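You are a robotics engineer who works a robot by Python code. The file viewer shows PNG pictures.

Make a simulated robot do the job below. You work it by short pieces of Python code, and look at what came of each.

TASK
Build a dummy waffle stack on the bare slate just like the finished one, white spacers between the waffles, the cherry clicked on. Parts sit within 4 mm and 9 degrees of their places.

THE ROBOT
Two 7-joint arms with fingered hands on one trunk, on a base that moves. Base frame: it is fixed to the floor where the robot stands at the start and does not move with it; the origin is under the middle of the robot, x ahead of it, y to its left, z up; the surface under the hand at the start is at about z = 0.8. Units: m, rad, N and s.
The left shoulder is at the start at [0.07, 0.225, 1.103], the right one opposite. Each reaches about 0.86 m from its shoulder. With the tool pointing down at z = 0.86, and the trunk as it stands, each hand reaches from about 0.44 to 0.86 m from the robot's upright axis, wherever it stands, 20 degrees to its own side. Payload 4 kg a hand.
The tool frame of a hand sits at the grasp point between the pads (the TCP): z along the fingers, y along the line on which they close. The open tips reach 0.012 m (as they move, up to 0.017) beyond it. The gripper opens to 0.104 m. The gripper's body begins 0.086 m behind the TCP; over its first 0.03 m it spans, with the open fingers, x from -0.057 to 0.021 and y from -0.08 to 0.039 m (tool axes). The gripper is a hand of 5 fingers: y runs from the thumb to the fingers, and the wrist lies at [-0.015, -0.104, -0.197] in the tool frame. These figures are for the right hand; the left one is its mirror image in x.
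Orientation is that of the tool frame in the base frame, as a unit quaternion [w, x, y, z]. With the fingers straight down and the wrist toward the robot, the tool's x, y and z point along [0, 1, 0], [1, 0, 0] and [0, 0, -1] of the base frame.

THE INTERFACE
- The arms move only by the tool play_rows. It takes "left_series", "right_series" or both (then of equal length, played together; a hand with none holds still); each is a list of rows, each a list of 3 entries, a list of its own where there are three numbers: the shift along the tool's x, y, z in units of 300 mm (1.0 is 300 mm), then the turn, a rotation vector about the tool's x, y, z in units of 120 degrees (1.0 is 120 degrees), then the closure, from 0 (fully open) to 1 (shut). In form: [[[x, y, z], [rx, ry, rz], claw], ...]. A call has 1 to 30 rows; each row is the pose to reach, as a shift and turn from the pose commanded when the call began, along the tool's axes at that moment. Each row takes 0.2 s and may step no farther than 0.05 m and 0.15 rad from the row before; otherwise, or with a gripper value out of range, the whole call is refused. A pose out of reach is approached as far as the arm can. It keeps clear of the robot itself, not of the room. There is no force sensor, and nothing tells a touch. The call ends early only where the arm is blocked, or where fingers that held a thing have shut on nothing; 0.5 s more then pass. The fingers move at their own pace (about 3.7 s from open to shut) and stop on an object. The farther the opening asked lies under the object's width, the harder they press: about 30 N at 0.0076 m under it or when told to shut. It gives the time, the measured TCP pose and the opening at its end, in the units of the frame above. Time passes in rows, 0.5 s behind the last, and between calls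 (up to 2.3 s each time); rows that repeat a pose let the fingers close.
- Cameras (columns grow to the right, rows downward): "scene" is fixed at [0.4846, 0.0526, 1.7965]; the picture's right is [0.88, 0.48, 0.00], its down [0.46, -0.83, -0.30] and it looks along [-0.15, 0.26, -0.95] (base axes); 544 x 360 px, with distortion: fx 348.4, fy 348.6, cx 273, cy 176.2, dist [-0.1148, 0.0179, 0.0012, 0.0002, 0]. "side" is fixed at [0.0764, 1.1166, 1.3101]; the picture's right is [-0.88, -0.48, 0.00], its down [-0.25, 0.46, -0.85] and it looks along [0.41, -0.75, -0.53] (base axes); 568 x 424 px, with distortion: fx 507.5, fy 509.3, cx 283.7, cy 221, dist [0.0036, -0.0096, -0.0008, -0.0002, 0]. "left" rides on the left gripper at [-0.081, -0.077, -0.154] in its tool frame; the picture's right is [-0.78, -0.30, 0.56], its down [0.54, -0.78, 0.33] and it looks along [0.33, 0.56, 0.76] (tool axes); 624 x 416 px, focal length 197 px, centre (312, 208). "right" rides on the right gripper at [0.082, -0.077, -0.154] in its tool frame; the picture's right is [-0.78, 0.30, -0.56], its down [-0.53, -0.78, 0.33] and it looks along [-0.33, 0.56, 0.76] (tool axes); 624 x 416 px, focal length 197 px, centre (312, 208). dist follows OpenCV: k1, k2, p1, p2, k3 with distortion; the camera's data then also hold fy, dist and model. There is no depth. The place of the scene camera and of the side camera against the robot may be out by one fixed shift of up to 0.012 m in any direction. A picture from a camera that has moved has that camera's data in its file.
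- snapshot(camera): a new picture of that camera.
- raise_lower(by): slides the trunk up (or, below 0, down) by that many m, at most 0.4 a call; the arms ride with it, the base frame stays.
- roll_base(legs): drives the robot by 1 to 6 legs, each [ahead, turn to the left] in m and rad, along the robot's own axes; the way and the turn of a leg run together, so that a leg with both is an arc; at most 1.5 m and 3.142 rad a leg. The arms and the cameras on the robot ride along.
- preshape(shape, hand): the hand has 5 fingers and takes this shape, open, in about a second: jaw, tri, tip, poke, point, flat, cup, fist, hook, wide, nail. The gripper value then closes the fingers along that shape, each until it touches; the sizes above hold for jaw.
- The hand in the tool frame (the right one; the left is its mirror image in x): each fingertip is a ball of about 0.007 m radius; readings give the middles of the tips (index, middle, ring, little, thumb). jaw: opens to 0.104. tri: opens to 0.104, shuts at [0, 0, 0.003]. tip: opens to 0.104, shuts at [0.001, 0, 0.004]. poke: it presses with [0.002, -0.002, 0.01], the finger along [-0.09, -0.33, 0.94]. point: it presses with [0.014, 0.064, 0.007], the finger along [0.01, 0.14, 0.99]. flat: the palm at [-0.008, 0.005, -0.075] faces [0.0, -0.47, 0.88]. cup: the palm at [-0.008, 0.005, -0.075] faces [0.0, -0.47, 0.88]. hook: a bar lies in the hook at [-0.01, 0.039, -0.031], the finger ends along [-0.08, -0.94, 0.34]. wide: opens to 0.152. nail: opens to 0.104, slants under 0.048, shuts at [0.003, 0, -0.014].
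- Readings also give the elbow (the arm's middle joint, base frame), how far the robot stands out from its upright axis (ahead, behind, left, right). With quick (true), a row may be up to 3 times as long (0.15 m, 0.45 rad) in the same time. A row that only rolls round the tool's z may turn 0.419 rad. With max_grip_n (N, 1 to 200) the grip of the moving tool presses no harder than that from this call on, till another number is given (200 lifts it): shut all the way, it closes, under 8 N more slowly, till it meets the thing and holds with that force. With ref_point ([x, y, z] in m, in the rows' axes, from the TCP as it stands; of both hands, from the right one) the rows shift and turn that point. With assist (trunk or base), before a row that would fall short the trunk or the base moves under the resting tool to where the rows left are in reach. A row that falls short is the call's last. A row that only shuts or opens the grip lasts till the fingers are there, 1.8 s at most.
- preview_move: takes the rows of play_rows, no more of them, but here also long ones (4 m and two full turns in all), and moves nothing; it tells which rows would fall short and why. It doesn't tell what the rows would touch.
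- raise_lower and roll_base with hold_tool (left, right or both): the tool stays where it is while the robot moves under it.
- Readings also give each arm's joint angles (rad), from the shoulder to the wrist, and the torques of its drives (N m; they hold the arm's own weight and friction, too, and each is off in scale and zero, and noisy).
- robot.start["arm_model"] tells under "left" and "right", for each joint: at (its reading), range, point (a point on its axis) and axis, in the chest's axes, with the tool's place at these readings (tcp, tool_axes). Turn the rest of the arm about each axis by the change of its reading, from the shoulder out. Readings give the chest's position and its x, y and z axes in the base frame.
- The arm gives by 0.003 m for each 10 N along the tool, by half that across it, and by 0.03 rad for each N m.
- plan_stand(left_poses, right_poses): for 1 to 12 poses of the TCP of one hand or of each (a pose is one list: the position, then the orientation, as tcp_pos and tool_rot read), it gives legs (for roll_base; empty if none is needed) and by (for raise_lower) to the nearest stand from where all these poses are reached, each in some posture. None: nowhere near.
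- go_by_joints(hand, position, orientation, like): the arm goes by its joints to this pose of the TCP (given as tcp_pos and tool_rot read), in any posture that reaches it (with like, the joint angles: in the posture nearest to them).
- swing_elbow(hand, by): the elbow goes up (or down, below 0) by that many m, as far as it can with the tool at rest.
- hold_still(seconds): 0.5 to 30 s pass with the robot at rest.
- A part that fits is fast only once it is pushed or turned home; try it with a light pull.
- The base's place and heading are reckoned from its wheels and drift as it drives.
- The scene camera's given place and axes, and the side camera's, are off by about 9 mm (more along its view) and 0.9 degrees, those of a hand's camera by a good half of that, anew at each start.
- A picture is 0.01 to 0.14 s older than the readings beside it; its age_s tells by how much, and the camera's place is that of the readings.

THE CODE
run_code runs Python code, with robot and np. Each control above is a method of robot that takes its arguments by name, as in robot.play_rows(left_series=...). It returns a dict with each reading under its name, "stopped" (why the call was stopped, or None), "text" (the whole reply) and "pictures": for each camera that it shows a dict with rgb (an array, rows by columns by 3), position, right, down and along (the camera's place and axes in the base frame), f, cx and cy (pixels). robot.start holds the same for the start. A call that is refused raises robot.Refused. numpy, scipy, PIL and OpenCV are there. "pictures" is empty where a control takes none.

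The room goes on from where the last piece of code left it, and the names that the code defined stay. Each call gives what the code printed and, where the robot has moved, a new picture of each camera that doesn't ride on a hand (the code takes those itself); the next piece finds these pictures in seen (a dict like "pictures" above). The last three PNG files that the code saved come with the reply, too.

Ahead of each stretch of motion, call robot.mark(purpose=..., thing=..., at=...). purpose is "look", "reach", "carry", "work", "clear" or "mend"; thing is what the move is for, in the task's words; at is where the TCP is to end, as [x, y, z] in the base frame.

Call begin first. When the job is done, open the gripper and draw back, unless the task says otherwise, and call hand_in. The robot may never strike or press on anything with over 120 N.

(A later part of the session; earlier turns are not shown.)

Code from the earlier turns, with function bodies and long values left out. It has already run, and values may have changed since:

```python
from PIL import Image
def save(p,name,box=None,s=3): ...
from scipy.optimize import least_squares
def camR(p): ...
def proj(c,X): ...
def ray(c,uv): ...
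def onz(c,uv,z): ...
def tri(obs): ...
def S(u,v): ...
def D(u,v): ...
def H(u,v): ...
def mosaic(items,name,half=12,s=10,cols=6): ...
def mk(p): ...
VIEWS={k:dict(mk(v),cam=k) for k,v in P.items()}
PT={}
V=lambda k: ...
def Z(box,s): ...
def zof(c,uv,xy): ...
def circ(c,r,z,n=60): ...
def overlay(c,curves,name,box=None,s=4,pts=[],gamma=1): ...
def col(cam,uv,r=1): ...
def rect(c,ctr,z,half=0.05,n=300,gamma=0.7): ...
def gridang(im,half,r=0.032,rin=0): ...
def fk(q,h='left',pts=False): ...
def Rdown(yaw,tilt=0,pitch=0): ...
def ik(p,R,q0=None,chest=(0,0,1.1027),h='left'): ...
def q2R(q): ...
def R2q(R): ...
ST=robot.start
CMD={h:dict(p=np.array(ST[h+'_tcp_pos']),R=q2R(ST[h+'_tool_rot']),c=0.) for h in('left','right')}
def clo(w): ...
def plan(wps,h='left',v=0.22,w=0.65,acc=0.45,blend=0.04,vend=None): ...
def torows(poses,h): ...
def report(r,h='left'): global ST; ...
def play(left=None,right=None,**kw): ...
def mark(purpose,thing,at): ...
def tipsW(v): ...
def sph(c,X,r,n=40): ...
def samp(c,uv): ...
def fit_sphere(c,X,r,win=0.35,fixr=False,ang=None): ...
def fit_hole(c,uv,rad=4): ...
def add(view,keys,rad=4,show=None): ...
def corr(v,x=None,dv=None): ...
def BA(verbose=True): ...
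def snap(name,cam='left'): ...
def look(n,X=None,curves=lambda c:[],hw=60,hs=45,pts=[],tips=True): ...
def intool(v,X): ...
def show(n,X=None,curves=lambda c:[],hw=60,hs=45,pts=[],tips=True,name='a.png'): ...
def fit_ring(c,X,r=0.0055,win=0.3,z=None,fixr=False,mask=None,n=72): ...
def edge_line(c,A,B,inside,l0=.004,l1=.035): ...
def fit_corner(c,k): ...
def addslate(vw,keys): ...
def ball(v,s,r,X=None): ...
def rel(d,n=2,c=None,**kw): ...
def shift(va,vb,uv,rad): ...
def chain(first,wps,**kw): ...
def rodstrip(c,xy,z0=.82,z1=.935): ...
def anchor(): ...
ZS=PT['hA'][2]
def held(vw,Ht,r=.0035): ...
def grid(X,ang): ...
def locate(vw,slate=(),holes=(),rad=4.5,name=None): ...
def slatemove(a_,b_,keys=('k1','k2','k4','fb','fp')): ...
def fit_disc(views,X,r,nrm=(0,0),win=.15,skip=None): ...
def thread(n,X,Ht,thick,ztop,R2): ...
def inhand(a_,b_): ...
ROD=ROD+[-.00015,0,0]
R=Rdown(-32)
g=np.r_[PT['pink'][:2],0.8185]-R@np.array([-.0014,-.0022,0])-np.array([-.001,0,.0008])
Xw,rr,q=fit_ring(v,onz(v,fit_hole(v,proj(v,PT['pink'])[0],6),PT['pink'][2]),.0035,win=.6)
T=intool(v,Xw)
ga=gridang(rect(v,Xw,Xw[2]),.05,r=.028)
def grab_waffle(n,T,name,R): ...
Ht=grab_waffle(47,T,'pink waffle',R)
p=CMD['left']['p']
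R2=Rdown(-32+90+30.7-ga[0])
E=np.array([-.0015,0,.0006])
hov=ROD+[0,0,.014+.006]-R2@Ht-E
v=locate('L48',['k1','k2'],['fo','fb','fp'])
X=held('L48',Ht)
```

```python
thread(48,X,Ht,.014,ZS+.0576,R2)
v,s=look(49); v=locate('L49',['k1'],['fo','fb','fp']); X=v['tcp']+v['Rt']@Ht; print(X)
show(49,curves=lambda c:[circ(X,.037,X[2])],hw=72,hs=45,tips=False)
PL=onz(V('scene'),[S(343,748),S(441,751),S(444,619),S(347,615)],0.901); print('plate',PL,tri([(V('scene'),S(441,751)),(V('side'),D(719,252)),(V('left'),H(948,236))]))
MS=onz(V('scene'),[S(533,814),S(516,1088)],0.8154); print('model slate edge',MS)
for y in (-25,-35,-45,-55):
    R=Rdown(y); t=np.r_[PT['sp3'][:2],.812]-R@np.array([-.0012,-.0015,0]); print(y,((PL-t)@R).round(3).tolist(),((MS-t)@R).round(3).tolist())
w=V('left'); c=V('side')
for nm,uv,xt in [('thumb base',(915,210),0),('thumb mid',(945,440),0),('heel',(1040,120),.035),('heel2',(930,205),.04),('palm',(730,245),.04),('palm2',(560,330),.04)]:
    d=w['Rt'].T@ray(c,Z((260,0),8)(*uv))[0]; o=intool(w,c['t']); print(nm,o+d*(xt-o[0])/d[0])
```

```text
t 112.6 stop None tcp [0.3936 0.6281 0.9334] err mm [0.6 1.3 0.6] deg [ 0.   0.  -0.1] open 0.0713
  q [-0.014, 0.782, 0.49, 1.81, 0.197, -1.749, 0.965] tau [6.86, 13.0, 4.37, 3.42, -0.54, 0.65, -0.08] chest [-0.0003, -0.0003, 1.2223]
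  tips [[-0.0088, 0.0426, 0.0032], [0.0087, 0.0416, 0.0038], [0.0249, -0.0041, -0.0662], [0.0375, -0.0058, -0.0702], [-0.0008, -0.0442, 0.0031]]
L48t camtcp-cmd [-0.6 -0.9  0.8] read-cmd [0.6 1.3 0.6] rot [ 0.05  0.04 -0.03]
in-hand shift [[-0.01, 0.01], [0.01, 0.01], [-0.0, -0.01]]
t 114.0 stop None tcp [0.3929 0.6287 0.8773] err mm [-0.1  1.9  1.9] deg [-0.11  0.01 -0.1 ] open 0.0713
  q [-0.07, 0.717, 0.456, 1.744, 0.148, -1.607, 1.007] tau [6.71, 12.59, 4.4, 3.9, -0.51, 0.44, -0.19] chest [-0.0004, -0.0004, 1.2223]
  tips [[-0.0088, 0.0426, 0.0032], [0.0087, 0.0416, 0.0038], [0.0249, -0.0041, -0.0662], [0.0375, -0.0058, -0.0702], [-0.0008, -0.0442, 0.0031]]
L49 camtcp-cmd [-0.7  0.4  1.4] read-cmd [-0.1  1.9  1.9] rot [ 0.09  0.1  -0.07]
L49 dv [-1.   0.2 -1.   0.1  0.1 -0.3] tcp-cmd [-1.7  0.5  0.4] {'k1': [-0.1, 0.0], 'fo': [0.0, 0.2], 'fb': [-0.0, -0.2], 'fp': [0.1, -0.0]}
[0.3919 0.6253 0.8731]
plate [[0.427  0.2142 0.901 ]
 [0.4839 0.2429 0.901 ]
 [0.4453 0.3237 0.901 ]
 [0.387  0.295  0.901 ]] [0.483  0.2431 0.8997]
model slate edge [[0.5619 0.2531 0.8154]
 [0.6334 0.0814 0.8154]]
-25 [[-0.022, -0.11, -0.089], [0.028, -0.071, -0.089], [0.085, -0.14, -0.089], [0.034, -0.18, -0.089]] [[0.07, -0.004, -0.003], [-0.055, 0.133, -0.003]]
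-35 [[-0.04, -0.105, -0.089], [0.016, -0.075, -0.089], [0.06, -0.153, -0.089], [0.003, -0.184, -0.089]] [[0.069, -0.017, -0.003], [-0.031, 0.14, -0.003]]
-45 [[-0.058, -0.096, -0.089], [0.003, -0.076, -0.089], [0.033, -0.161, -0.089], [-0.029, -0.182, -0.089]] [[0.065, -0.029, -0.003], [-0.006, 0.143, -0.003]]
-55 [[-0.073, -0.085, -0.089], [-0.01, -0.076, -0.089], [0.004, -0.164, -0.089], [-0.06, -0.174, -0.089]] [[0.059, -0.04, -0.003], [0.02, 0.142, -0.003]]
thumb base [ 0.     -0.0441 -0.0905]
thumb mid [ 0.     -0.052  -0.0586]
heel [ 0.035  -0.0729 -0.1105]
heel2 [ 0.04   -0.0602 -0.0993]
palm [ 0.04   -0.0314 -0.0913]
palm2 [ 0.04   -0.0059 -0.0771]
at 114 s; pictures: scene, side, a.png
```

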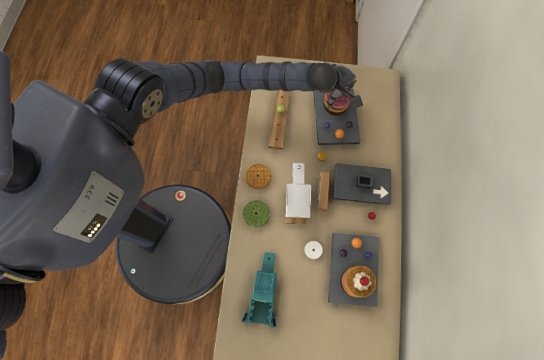

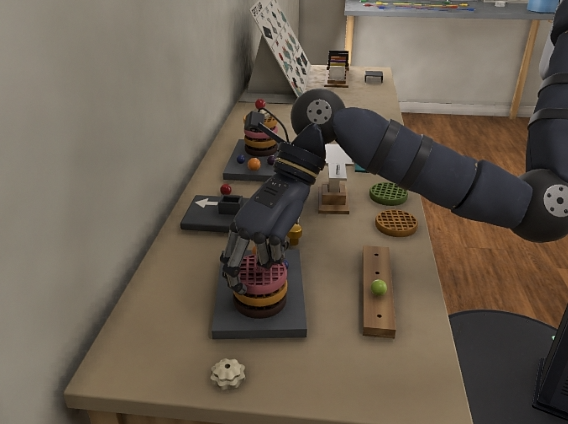

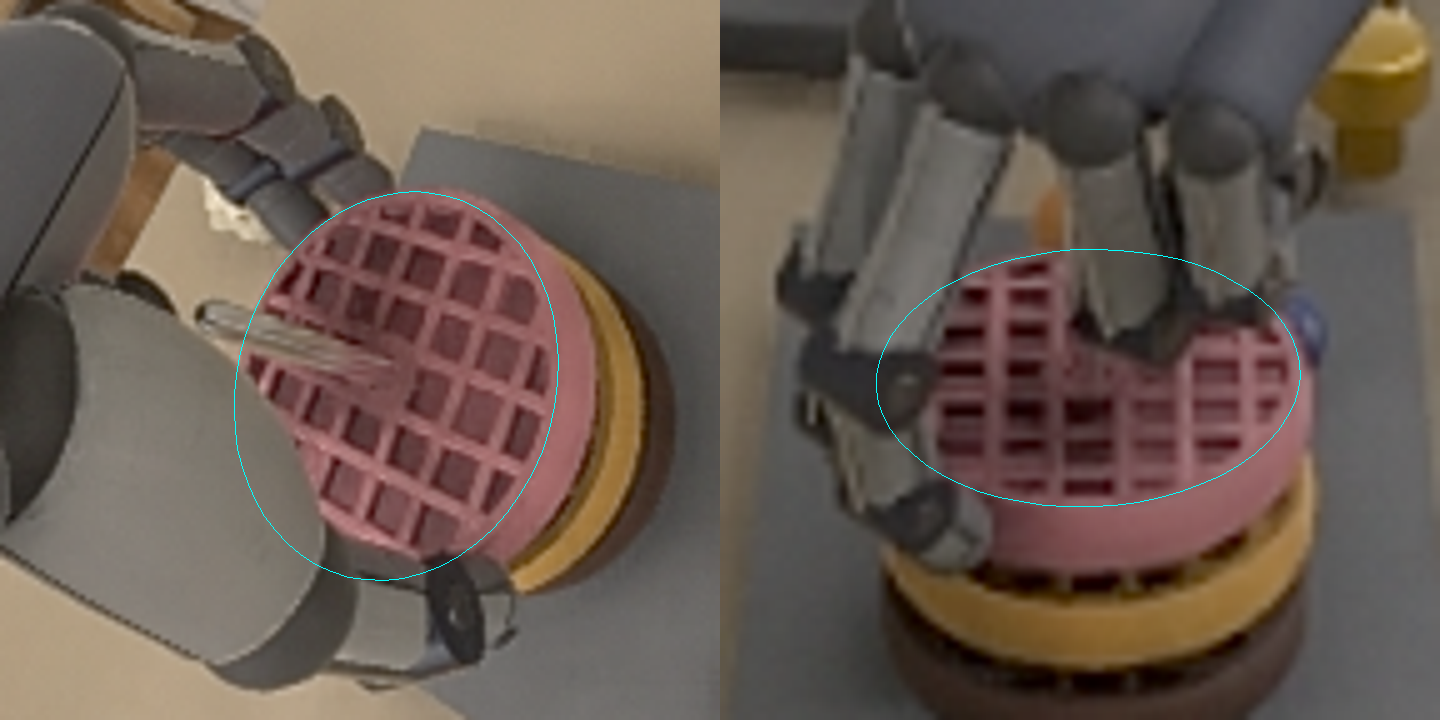

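```python
p=CMD['left']['p']
mark('clear','pink waffle',p)
play([(p,R2,clo(.086))])
R=Rdown(-38,pitch=-.3); g=np.r_[PT['sp3'][:2],0.815]-R@np.array([-.0008,-.0012,0])-np.array([-.0002,.0003,.0012])
mark('reach','white spacer',g)
play(plan([(p+[0,0,.1],None,None),(np.array([.52,.38,.98]),Rdown(12),clo(.064)),(g+[.004,-.003,.15],R,None),(g,None,None)],blend=[.03,.1,.05]))
print(ST['left_elbow'])
v,s=look(50,curves=lambda c:[circ(PT['sp3'],.025,PT['sp3'][2])],hw=72,hs=45)
Xw,rr,q=fit_ring(v,PT['sp3'],.025,win=.15); print(Xw,rr,q,intool(v,Xw))
overlay(v,[],'b.png',s=2,pts=list(PT.values()),gamma=.8)
```

```text
t 115.5 stop None tcp [0.393  0.6288 0.8778] err mm [-0.   2.   2.4] deg [ 0.   0.  -0.1] open 0.0851
  q [-0.07, 0.717, 0.456, 1.744, 0.148, -1.607, 1.005] tau [6.48, 12.72, 4.65, 3.53, -0.41, 0.48, -0.14] chest [-0.0004, -0.0004, 1.2223]
  tips [[-0.0092, 0.0505, 0.0039], [0.0092, 0.0502, 0.0041], [0.0247, -0.0058, -0.0582], [0.0366, -0.0064, -0.0643], [-0.0003, -0.0514, 0.0031]]
t 120.5 stop None tcp [0.5354 0.1865 0.8146] err mm [-0.3 -0.2  0.8] deg [-0.18 -0.07 -0.15] open 0.0647
  q [0.332, 0.539, -0.421, 1.731, 0.773, -1.161, -0.223] tau [11.56, 2.71, 4.24, 4.06, 0.34, 0.87, -0.12] chest [-0.0004, -0.0003, 1.2223]
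  tips [[-0.009, 0.0393, 0.0036], [0.009, 0.0384, 0.0044], [0.0249, -0.0066, -0.0567], [0.0367, -0.0088, -0.0619], [-0.0004, -0.04, 0.0027]]
[0.1828, 0.3882, 0.9563]
L50 camtcp-cmd [-1.5 -0.8  1.1] read-cmd [-0.3 -0.2  0.8] rot [-0.2  -0.1  -0.08]
[0.5336 0.1886 0.8052] 0.02504143817280118 0.9037558685446009 [ 0.0019 -0.0023  0.0097]
at 121 s; pictures: scene, side, a.png, b.png
```

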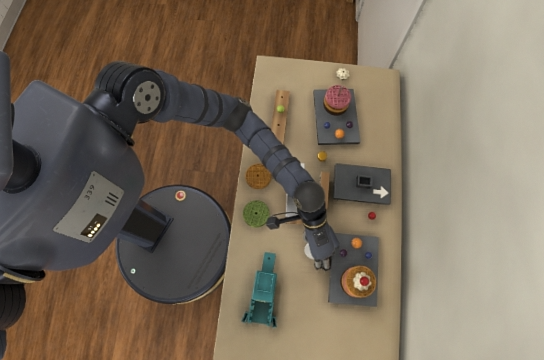

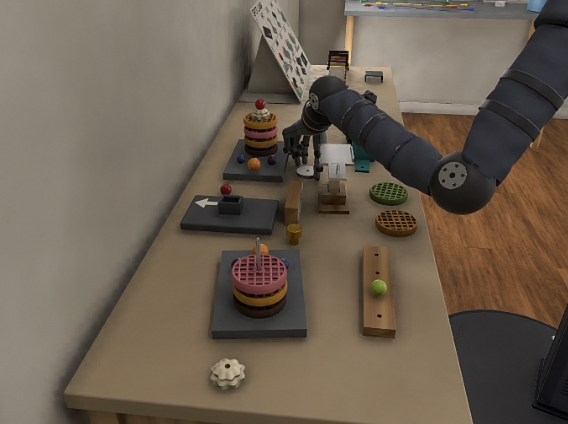

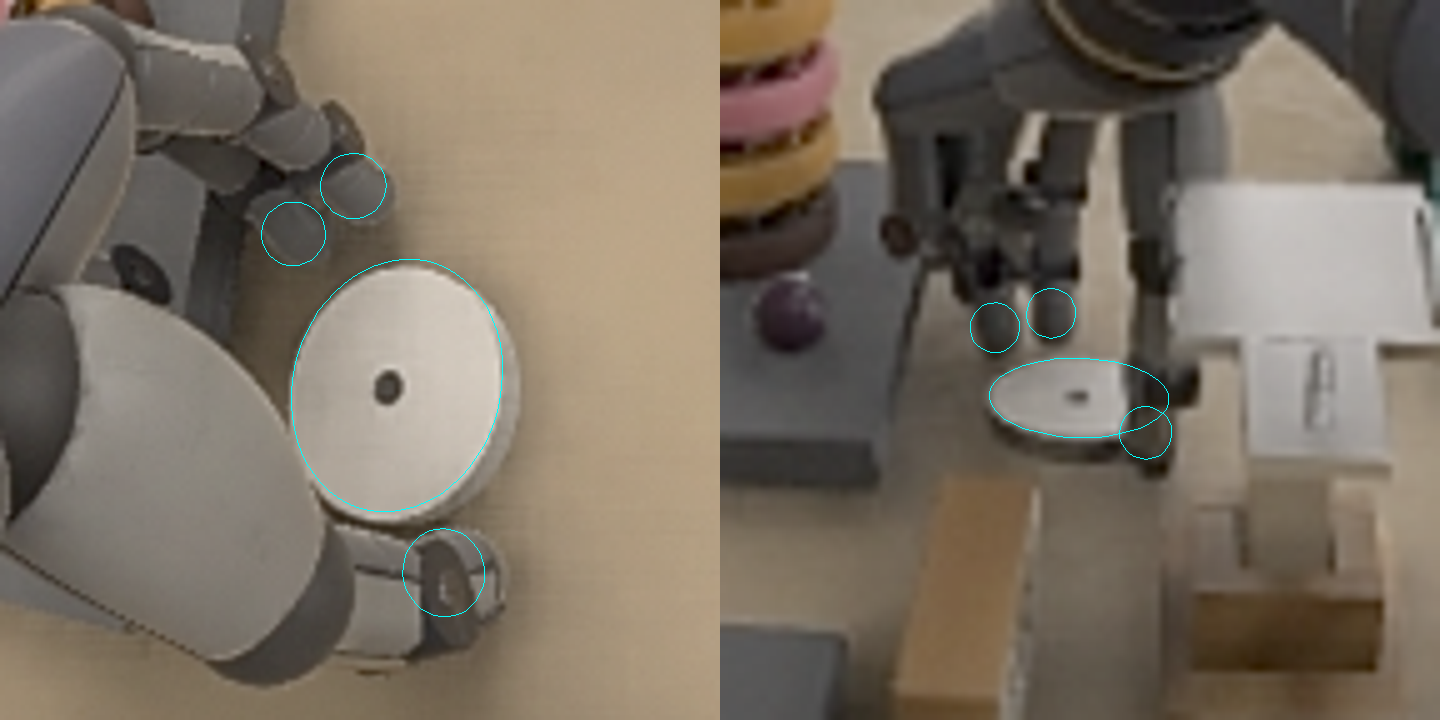

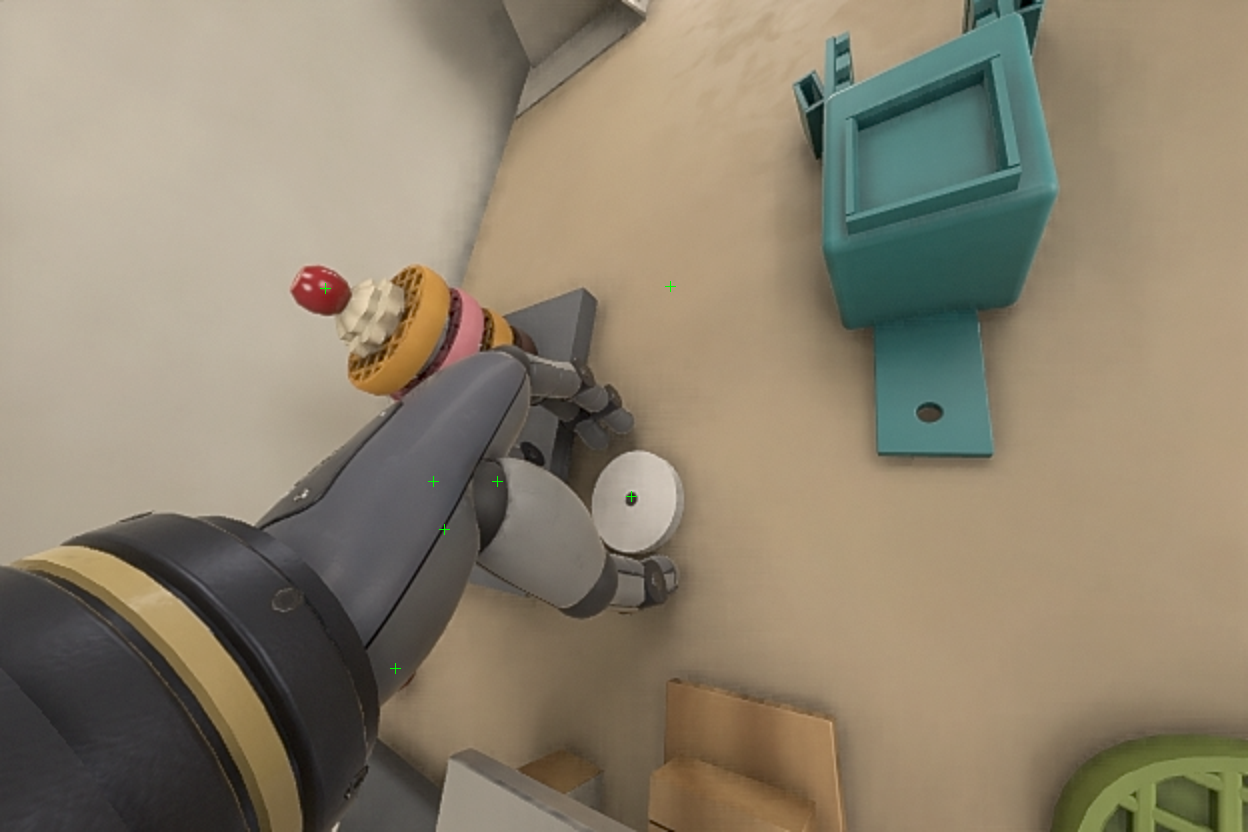

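```python
v=locate('L50',[],['sp3','mcherry']); T=intool(v,fit_ring(v,PT['sp3'],.025,win=.15)[0]); print(T)
d=T-np.array([-.0011,-.0014,.0060]); p=CMD['left']['p']+R@d
mark('reach','white spacer',p)
play([(p,R,clo(.056)),(p,R,clo(.041))],max_grip_n=4)
v,s=look(51); inhand('L42','L51')
show(51,hw=45,hs=45,tips=False)
overlay(V('L50'),[],'b.png',(135,120,285,215),9,gamma=.8)
```

```text
L50 dv [ 0.8 -1.6 -0.6  0.4  0.1 -0.5] tcp-cmd [-0.7 -2.4  0.6] {'sp3': [-0.1, 0.1], 'mcherry': [0.1, -0.1]}
[ 0.0016 -0.0025  0.0091]
t 122.2 stop None tcp [0.5359 0.1891 0.8129] err mm [-0.6 -0.3  2.2] deg [-0.18 -0.07 -0.05] open 0.0448
  q [0.332, 0.541, -0.419, 1.719, 0.78, -1.152, -0.234] tau [11.52, 3.42, 4.28, 4.36, 0.43, 0.81, -0.13] chest [-0.0003, -0.0005, 1.2223]
  tips [[-0.009, 0.0295, 0.0033], [0.0094, 0.0291, 0.0045], [0.0246, -0.0068, -0.0608], [0.036, -0.0079, -0.0643], [-0.0002, -0.0301, 0.0031]]
L51 camtcp-cmd [-1.4 -1.6  2.8] read-cmd [-0.6 -0.3  2.2] rot [-0.21 -0.06 -0.07]
L51 [315.8586 245.1694] [array([ 1.4 , -0.98]), array([-0.16, -0.43]), array([ 1.22, -1.  ]), array([ 1.36, -1.25])]
at 122 s; pictures: scene, side, a.png, b.png
```

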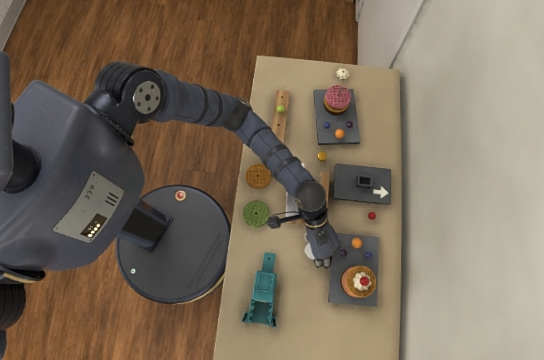

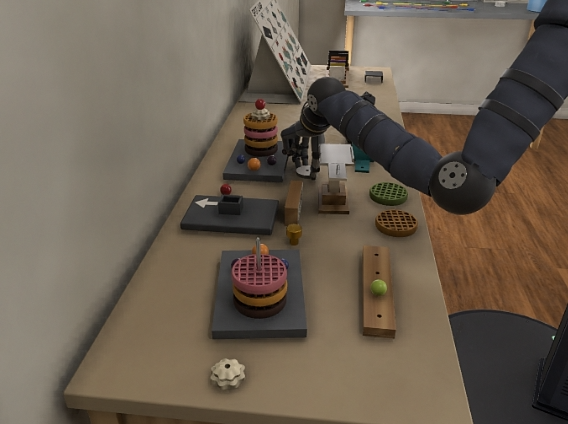

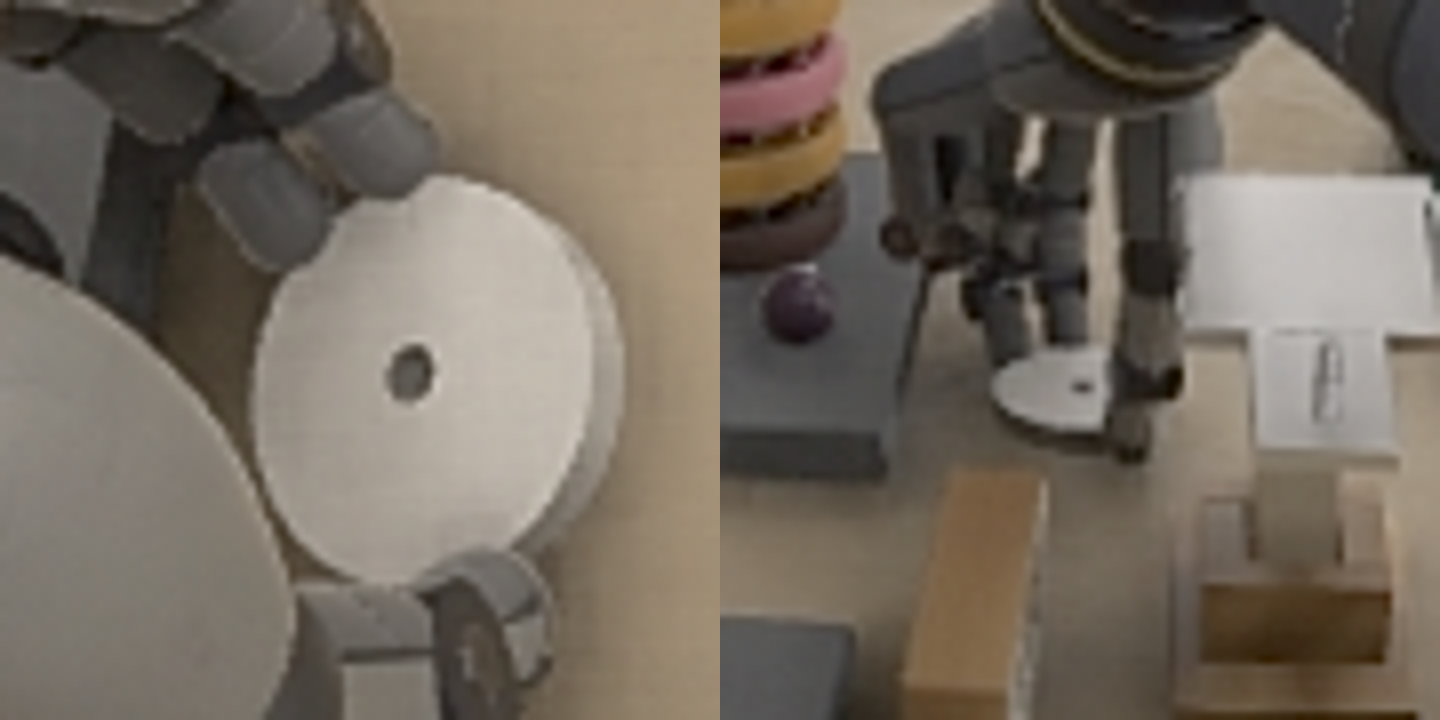

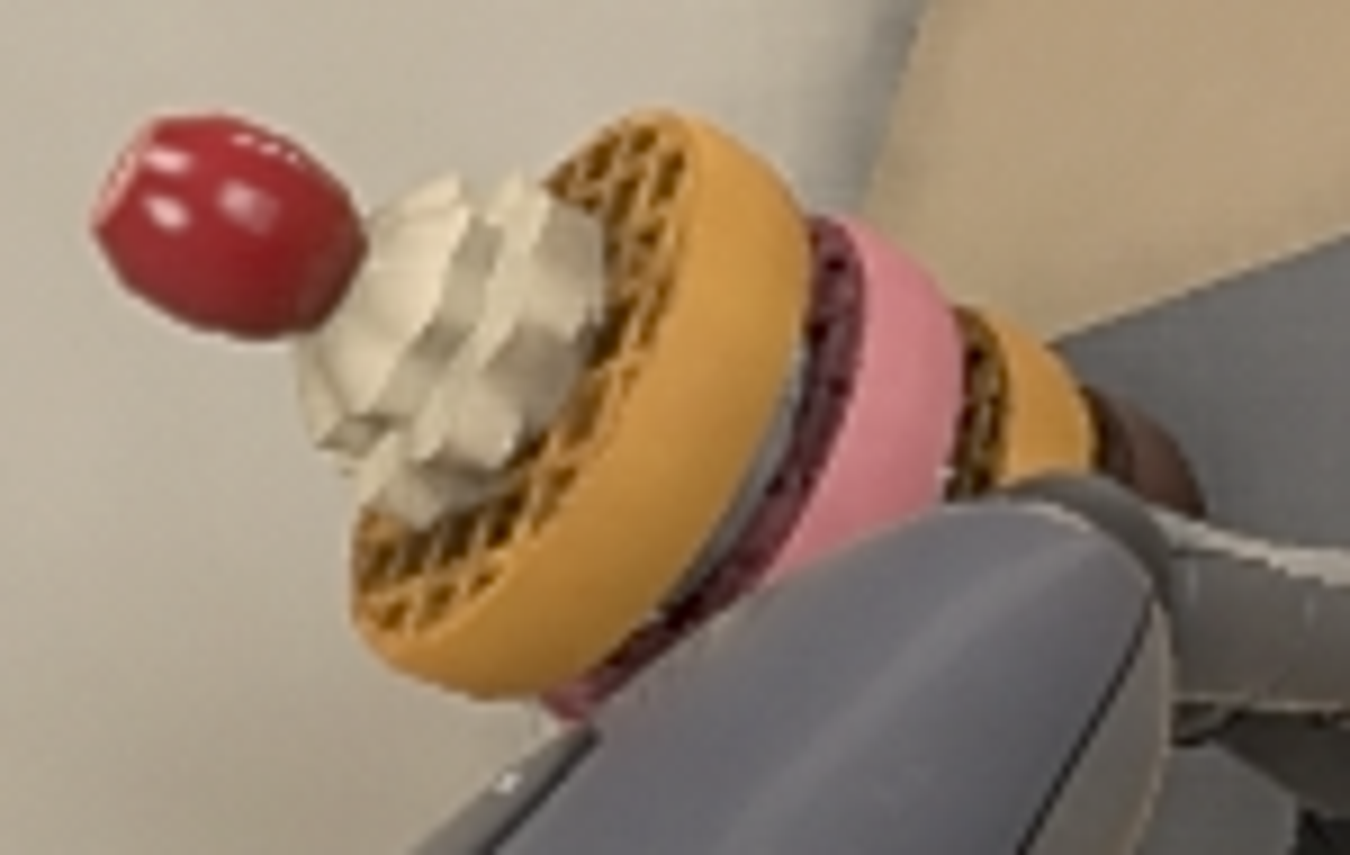

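```python
def track(a_,b_,uvz,rad=7):
    A=V(a_); X=np.array([onz(A,u[:2],u[2]) for u in uvz]); VIEWS[b_]['dv']=np.zeros(6); B=V(b_); uv=[]
    for u,x in zip(uvz,X):
        yy,xx=np.mgrid[-rad:rad+.1:.5,-rad:rad+.1:.5]; G=np.c_[xx.ravel(),yy.ravel()]+u[:2]; I=samp(A,G); d0=proj(B,x)[0]-u[:2]
        f=least_squares(lambda d:(samp(B,G+d[:2])*(1+d[2])-I).ravel(),np.r_[d0,0],loss='soft_l1',f_scale=4); uv.append(u[:2]+f.x[:2])
    f=least_squares(lambda d:np.r_[((proj(corr(VIEWS[b_],None,d),X)-uv)/.15).ravel(),d[:3]/.0015,d[3:]/.0012],np.zeros(6),x_scale=.001,loss='soft_l1')
    VIEWS[b_]['dv']=f.x; print('res',(f.fun[:-6]*.15).round(1),'moved',((V(b_)['tcp']-A['tcp'])*1000).round(1),'asked',((B['cmd']-A['cmd'])*1000).round(1)); return V(b_)
U=[np.array(u) for u in [(464.5,205.5,.801),(438,227,.801),(292,145,.8154),(334,340,.805),(417,358,.805),(226,378,.901),(160,144,.926)]]
v=track('L50','L51',U); X,rr,q=fit_ring(v,PT['sp3'],.025,win=.15); print(v['tcp'],intool(v,X),rr)
x=fit_disc([V('L50')],PT['sp3'],.025); x=fit_disc([V('L41')],PT['sp1b'],.025)
ims=[overlay(V(k),[],None,(290,205,345,285),8,gamma=.7) for k in ['L29','L42','L51']]
Image.fromarray(np.hstack([np.array(i) for i in ims])).save('a.png')
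```

```text
res [-0.1  0.1 -0.   0.  -0.1 -0.2  0.  -0.   0.3  0.3  0.  -0.1 -0.2  0. ] moved [ 1.9  3.4 -2.4] asked [ 0.8  2.8 -3.1]
[0.5369 0.1876 0.8119] [-0.0019 -0.0004  0.0067] 0.024892247879451063
disc [0.5343 0.1871 0.8048] tilt [-0.4  0. ] q 0.96 84
disc [0.2937 0.5875 0.8051] tilt [0.4 0. ] q 0.99 92
at 122 s; pictures: a.png
```

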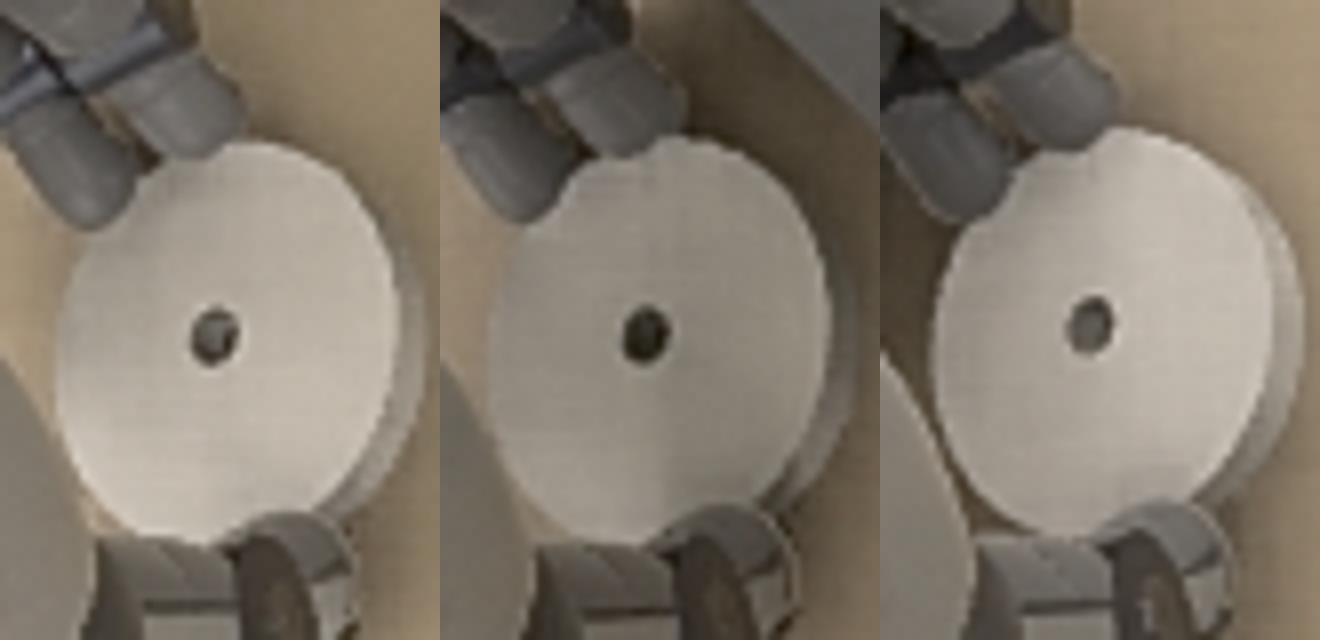

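```python
Ht=intool(v,X)+[0,0,.0004]
mark('carry','white spacer',np.r_[ROD[:2],.888])
cl=CMD['left']['c']; play([(p+[0,0,z],R,cl) for z in (.004,.012,.02)])
v,s=look(52); inhand('L51','L52')
ims=[overlay(V(k),[],None,(290,205,345,285),8,gamma=.7) for k in ['L43','L51','L52']]
Image.fromarray(np.hstack([np.array(i) for i in ims])).save('b.png')
```

```text
t 123.2 stop None tcp [0.538  0.1899 0.8335] err mm [1.5 0.5 2.8] deg [-0.18 -0.07 -0.05] open 0.0447
  q [0.354, 0.555, -0.41, 1.756, 0.792, -1.199, -0.209] tau [12.07, 4.25, 4.71, 4.15, 0.47, 0.74, -0.14] chest [-0.0004, -0.0006, 1.2223]
  tips [[-0.009, 0.0295, 0.0033], [0.0094, 0.0291, 0.0045], [0.0252, -0.0058, -0.0624], [0.0376, -0.0074, -0.0679], [-0.0002, -0.0301, 0.0031]]
L52 camtcp-cmd [ 1.9 -0.7  2.8] read-cmd [1.5 0.5 2.8] rot [-0.15 -0.16 -0.03]
L52 [315.9016 245.0483] [array([-0.04, -0.03]), array([-0.01, -0.18]), array([ 0.02, -0.  ]), array([-0.12,  0.17])]
at 123 s; pictures: scene, side, a.png, b.png
```

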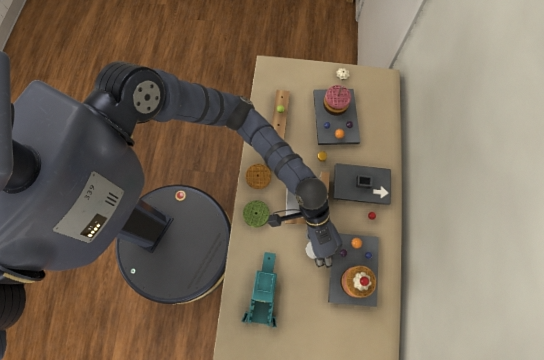

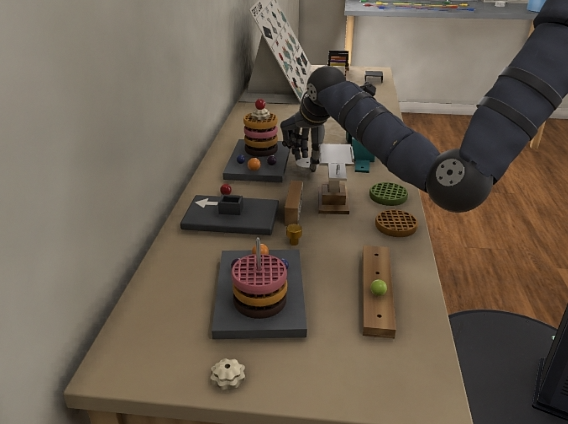

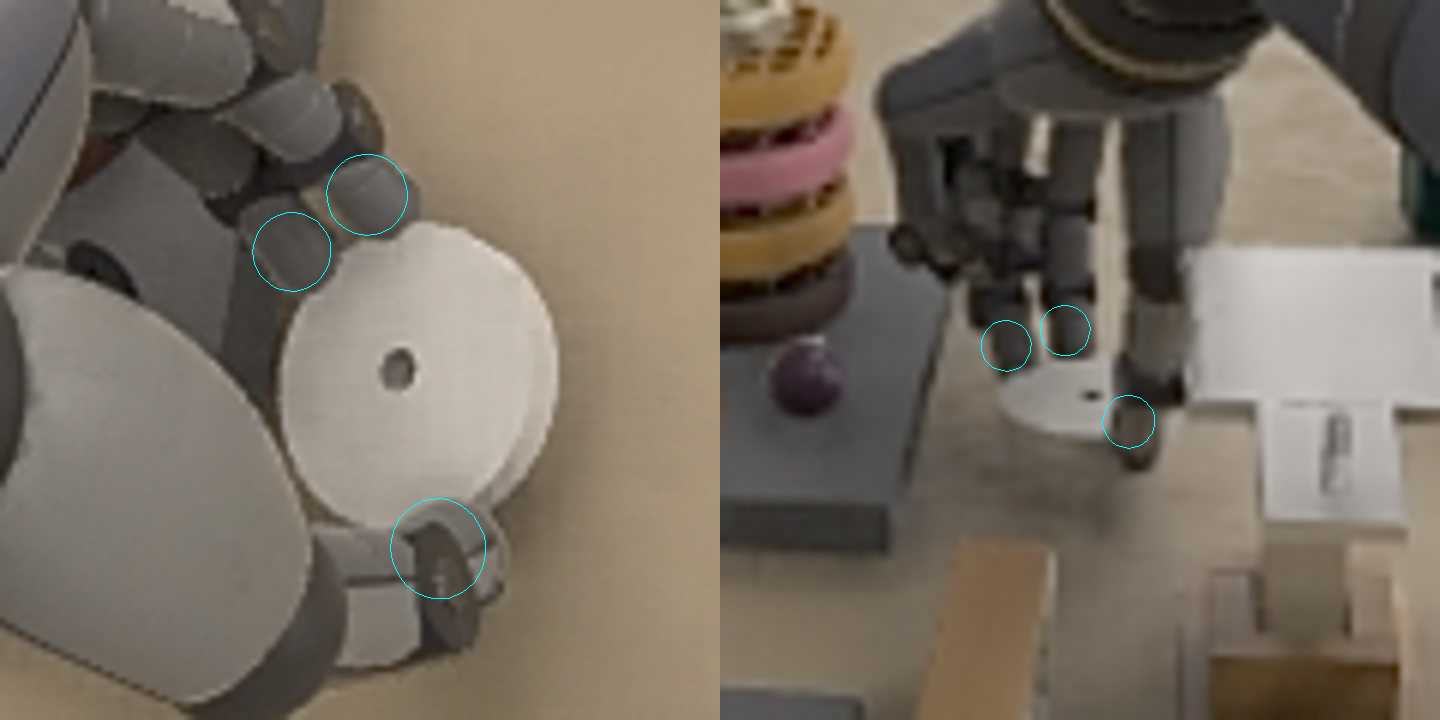

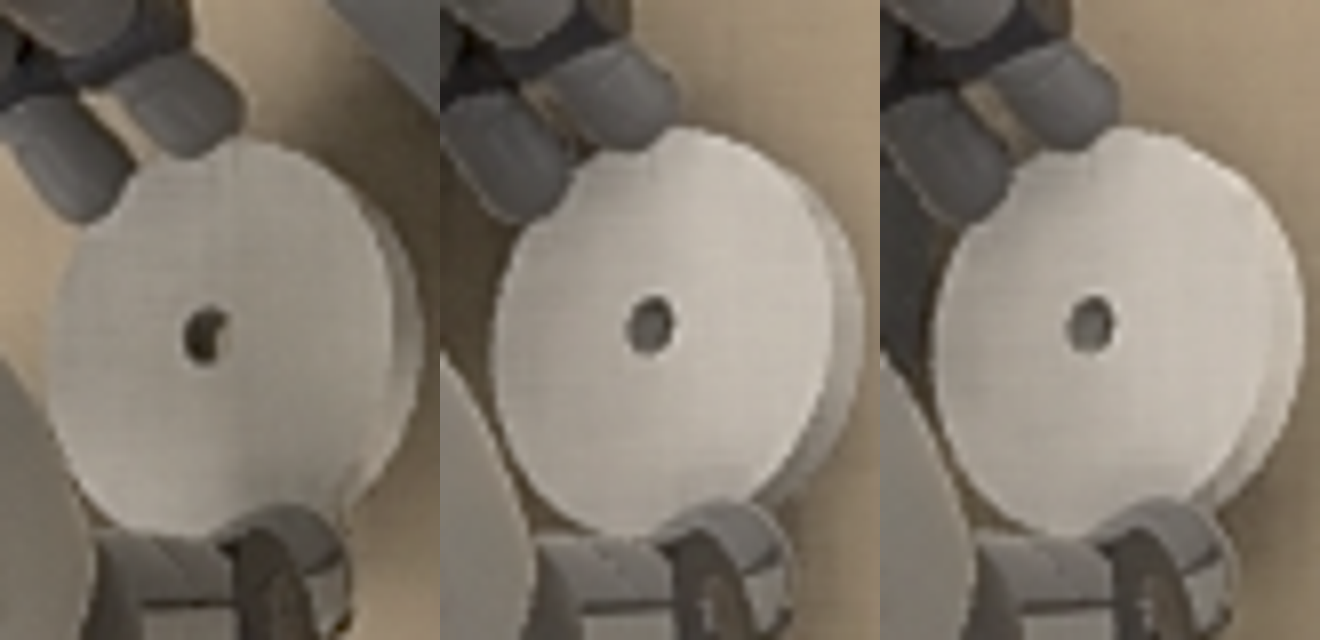

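```python
E=np.array([-.0015,0,.0008])
R2=Rdown(58,pitch=-.3); hov=ROD+[0,0,.008+.006]-R2@Ht-E; p=CMD['left']['p']
play(plan([(np.r_[p[:2]+[.004,-.003],.965],None,None),(hov+[0,0,.018],R2,None),(hov,None,None)],blend=[.045,.015],v=.19,acc=.35))
v,s=look(53); v=locate('L53',['k1','k2'],['fo','fb','fp']); inhand('L52','L53'); X=held('L53',Ht)
x=fit_disc([v,s],X,.025); print(intool(v,x[:3]),(x[:3]-ROD)*1000)
show(53,curves=lambda c:[circ(X,.025,X[2]),circ(X,.0035,X[2]),np.array([ROD,ROD-[0,0,.052]])],hw=60,hs=36,tips=False)
```

```text
t 127.4 stop None tcp [0.3922 0.6269 0.9447] err mm [-0.5  1.4 -0.7] deg [ 0.08  0.06 -0.16] open 0.044
  q [-0.141, 0.813, 0.621, 1.855, 0.412, -1.588, 0.681] tau [5.13, 13.24, 5.11, 3.55, -0.35, 0.79, -0.17] chest [-0.0005, 0.0007, 1.2215]
  tips [[-0.0082, 0.0299, 0.0041], [0.0086, 0.0284, 0.0038], [0.0252, -0.0058, -0.0624], [0.0376, -0.0074, -0.0679], [-0.0003, -0.0301, 0.0033]]
L53 camtcp-cmd [-1.8 -0.2 -0.3] read-cmd [-0.5  1.4 -0.7] rot [ 0.15  0.14 -0.  ]
L53 dv [ 0.2  1.1  0.  -0.   0.2 -0.2] tcp-cmd [-1.5  0.9 -0.2] {'k1': [0.0, 0.6], 'k2': [0.2, 0.1], 'fo': [-0.1, -0.0], 'fb': [-0.2, -0.2], 'fp': [0.0, -0.2]}
L53 [316.0762 245.481 ] [array([-0.23,  1.29]), array([ 0.51, -0.25]), array([-0.36,  0.94]), array([0.01, 1.29])]
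hole r 3.56 q 1.0 slip [-0.2 -0.3  0. ] to rod top [-0.2  0.6 13. ] tcp-cmd [-1.5  0.9 -0.2]
disc [0.3925 0.6251 0.938 ] tilt [1. 1.] q 0.7 115
[-0.0019 -0.0004  0.0072] [-0.0669  0.8897 12.8375]
at 127 s; pictures: scene, side, a.png
```

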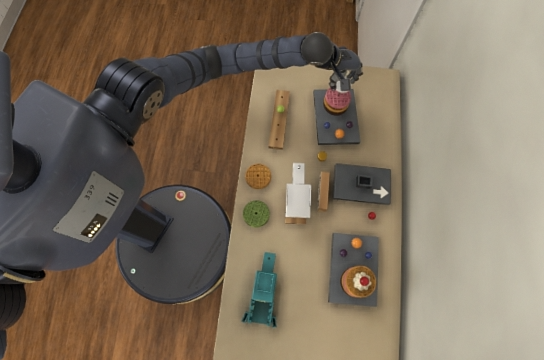

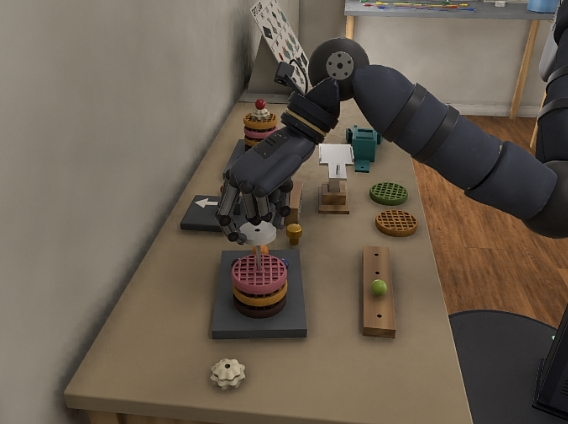

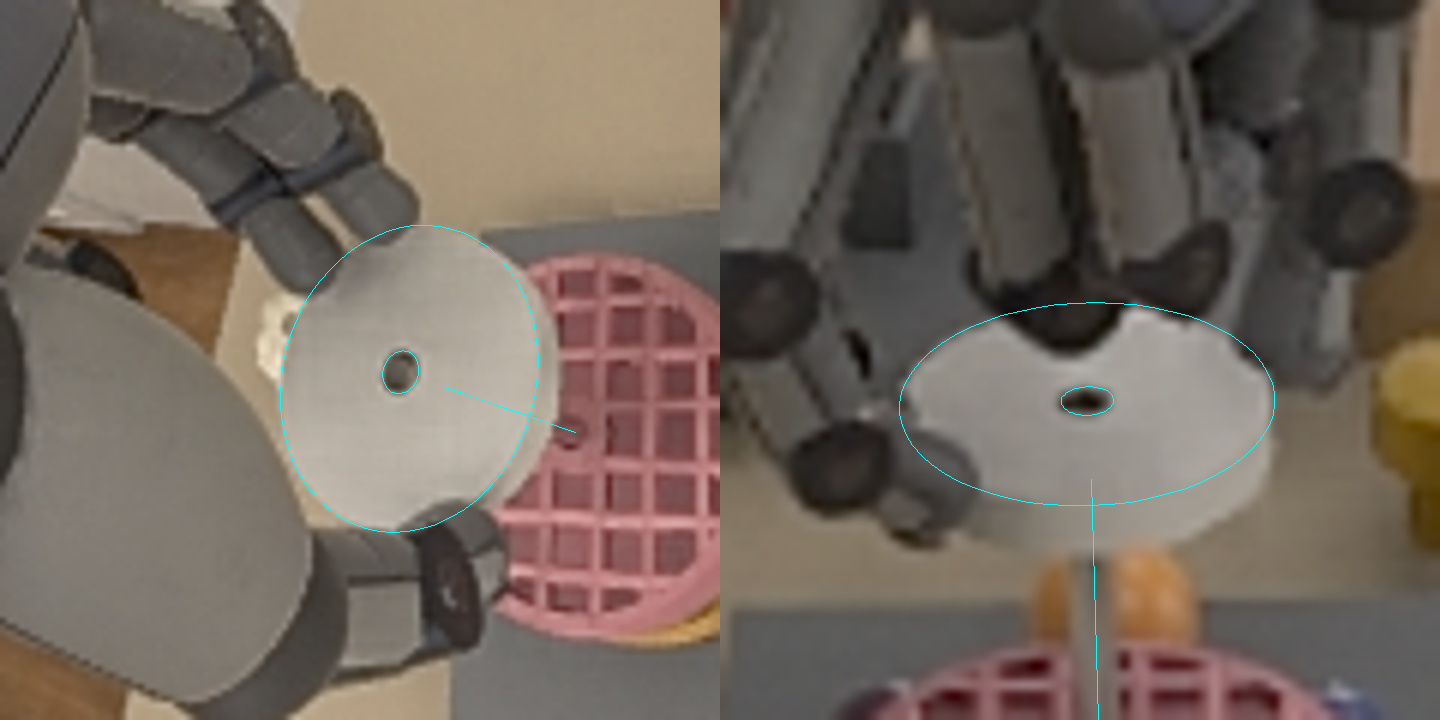

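```python
thread(53,(X+x[:3])/2,Ht,.008,ZS+.0654+.0005,R2)
v,s=look(54); v=locate('L54',['k1'],['fo','fb','fp']); X=v['tcp']+v['Rt']@Ht; print(X)
show(54,curves=lambda c:[circ(X,.025,X[2])],hw=72,hs=45,tips=False)
p=CMD['left']['p']
for y in (-30,-42,-55):
    R=Rdown(y); g=np.r_[PT['gold1'][:2],0.8185]-R@np.array([-.0012,-.0022,0])
    L=plan([(p+[0,0,.075],None,None),(np.array([.305,.47,.935]),Rdown(y+30),clo(.094)),(g+[0,0,.055],R,None),(g,None,None)],blend=[.025,.07,.03])
    print(y,len(L),robot.preview_move(left_series=torows(L,'left'))['text'])
```

```text
t 128.5 stop None tcp [0.393  0.6248 0.9322] err mm [0.2 0.  0.7] deg [ 0.11  0.17 -0.16] open 0.0424
  q [-0.152, 0.794, 0.609, 1.848, 0.396, -1.559, 0.684] tau [4.96, 12.63, 5.29, 3.84, -0.34, 0.62, -0.09] chest [-0.0005, 0.0008, 1.2215]
  tips [[-0.0082, 0.0299, 0.0041], [0.0086, 0.0284, 0.0038], [0.0252, -0.0058, -0.0624], [0.0376, -0.0074, -0.0679], [-0.0005, -0.0295, 0.0032]]
L53t camtcp-cmd [-1.6  0.3  1.8] read-cmd [0.2 0.  0.7] rot [ 0.16  0.35 -0.1 ]
in-hand shift [[0.63, 2.27], [0.36, 0.06], [0.06, 0.08]]
NOT ON
L54 camtcp-cmd [-1.6  0.3  1.8] read-cmd [0.2 0.  0.7] rot [ 0.16  0.35 -0.1 ]
L54 dv [ 1.  -0.  -1.2  0.1  0.1 -0.4] tcp-cmd [-0.6  0.3  0.6] {'k1': [-0.0, 0.2], 'fo': [0.1, 0.1], 'fb': [-0.2, -0.2], 'fp': [0.1, -0.1]}
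[0.3935 0.6238 0.925 ]
-30 18 every row is in reach
left fingertips at the last pose, as now bent (base frame): [[0.315, 0.281, 0.816], [0.322, 0.296, 0.816], [0.301, 0.327, 0.883], [0.306, 0.338, 0.888], [0.267, 0.318, 0.817]]
-42 19 every row is in reach
left fingertips at the last pose, as now bent (base frame): [[0.31, 0.277, 0.816], [0.32, 0.29, 0.816], [0.306, 0.325, 0.883], [0.313, 0.334, 0.888], [0.271, 0.322, 0.817]]
-55 20 every row is in reach
left fingertips at the last pose, as now bent (base frame): [[0.303, 0.273, 0.816], [0.317, 0.284, 0.816], [0.31, 0.321, 0.883], [0.32, 0.328, 0.888], [0.276, 0.326, 0.817]]
at 128 s; pictures: scene, side, a.png
```

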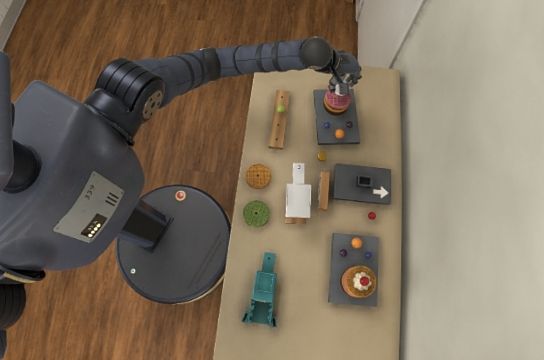

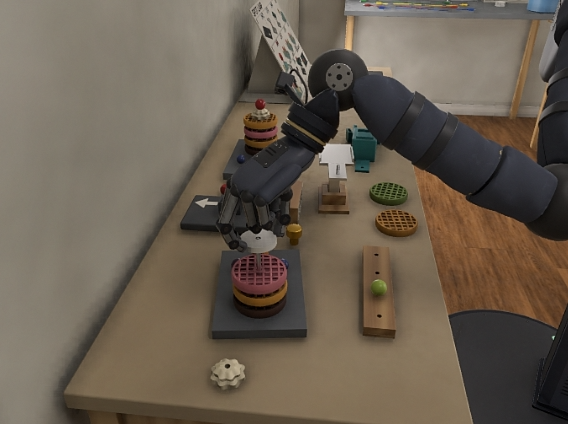

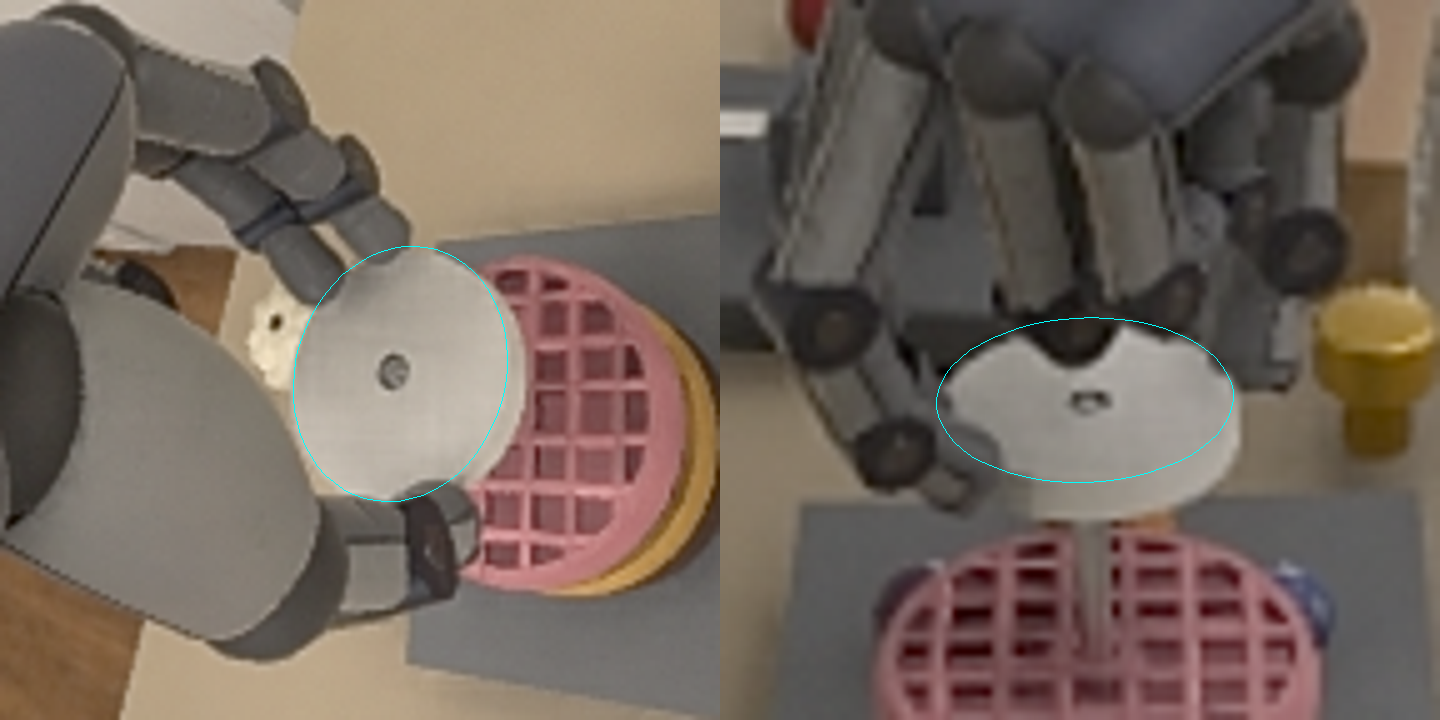

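```python
p=CMD['left']['p']+[-.0003,0,ZS+.0654+.0008-X[2]]
play(plan([(p,None,None)],v=.09))
mark('clear','white spacer',p)
play([(p,R2,clo(.058))],max_grip_n=8)
y=-42; R=Rdown(y); g=np.r_[PT['gold1'][:2],0.8185]-R@np.array([-.0012,-.0022,0])-np.array([-.001,-.001,.001])
mark('reach','golden waffle',g)
play(plan([(p+[0,0,.08],None,clo(.065)),(np.array([.305,.47,.945]),Rdown(y+30),clo(.094)),(g+[0,0,.06],R,None),(g,None,None)],blend=[.02,.07,.03]))
print(ST['left_elbow'])
v,s=look(55,curves=lambda c:[circ(PT['gold1'],.037,PT['gold1'][2])],hw=72,hs=45)
Xw,rr,q=fit_ring(v,onz(v,fit_hole(v,proj(v,PT['gold1'])[0],6),PT['gold1'][2]),.0035,win=.6); print(Xw,rr,q,intool(v,Xw))
overlay(v,[],'b.png',s=2,pts=list(PT.values()),gamma=.8)
```

```text
t 129.7 stop None tcp [0.393  0.6236 0.8875] err mm [ 0.5 -1.2 -0.6] deg [ 0.11  0.17 -0.05] open 0.0421
  q [-0.176, 0.731, 0.571, 1.801, 0.34, -1.454, 0.689] tau [5.65, 11.89, 4.47, 3.79, -0.15, 0.53, -0.13] chest [-0.0006, 0.0008, 1.2215]
  tips [[-0.0082, 0.0299, 0.0041], [0.0085, 0.0287, 0.0033], [0.0252, -0.0058, -0.0624], [0.0376, -0.0074, -0.0679], [0.0006, -0.0298, 0.0029]]
t 131.2 stop None tcp [0.3931 0.6232 0.8876] err mm [ 0.6 -1.6 -0.5] deg [ 0.11  0.17 -0.05] open 0.0601
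  q [-0.176, 0.731, 0.571, 1.801, 0.34, -1.454, 0.689] tau [5.58, 12.86, 4.81, 4.0, -0.26, 0.63, -0.15] chest [-0.0006, 0.0007, 1.2215]
  tips [[-0.009, 0.0361, 0.0046], [0.0093, 0.036, 0.0039], [0.0247, -0.0064, -0.0583], [0.0369, -0.0064, -0.0643], [0.0004, -0.036, 0.0028]]
t 135.4 stop None tcp [0.2945 0.3017 0.8198] err mm [-0.3 -0.8  2.3] deg [-0.06 -0.15  0.05] open 0.0937
  q [-0.609, 0.468, 0.405, 2.285, 1.035, -1.269, -0.728] tau [0.24, 4.63, 3.21, 4.35, 0.67, 0.68, -0.21] chest [-0.0006, 0.0007, 1.2219]
  tips [[-0.0096, 0.0536, 0.004], [0.0094, 0.0538, 0.0042], [0.0247, -0.0084, -0.0552], [0.0358, -0.0086, -0.0616], [0.0005, -0.0545, 0.0031]]
[-0.081, 0.3816, 0.9723]
L55 camtcp-cmd [-0.2 -1.3  3.6] read-cmd [-0.3 -0.8  2.3] rot [-0.06 -0.1   0.06]
[0.2915 0.3023 0.8115] 0.0032697930969289813 1.0 [-0.0013 -0.0031  0.0096]
at 135 s; pictures: scene, side, a.png, b.png
```

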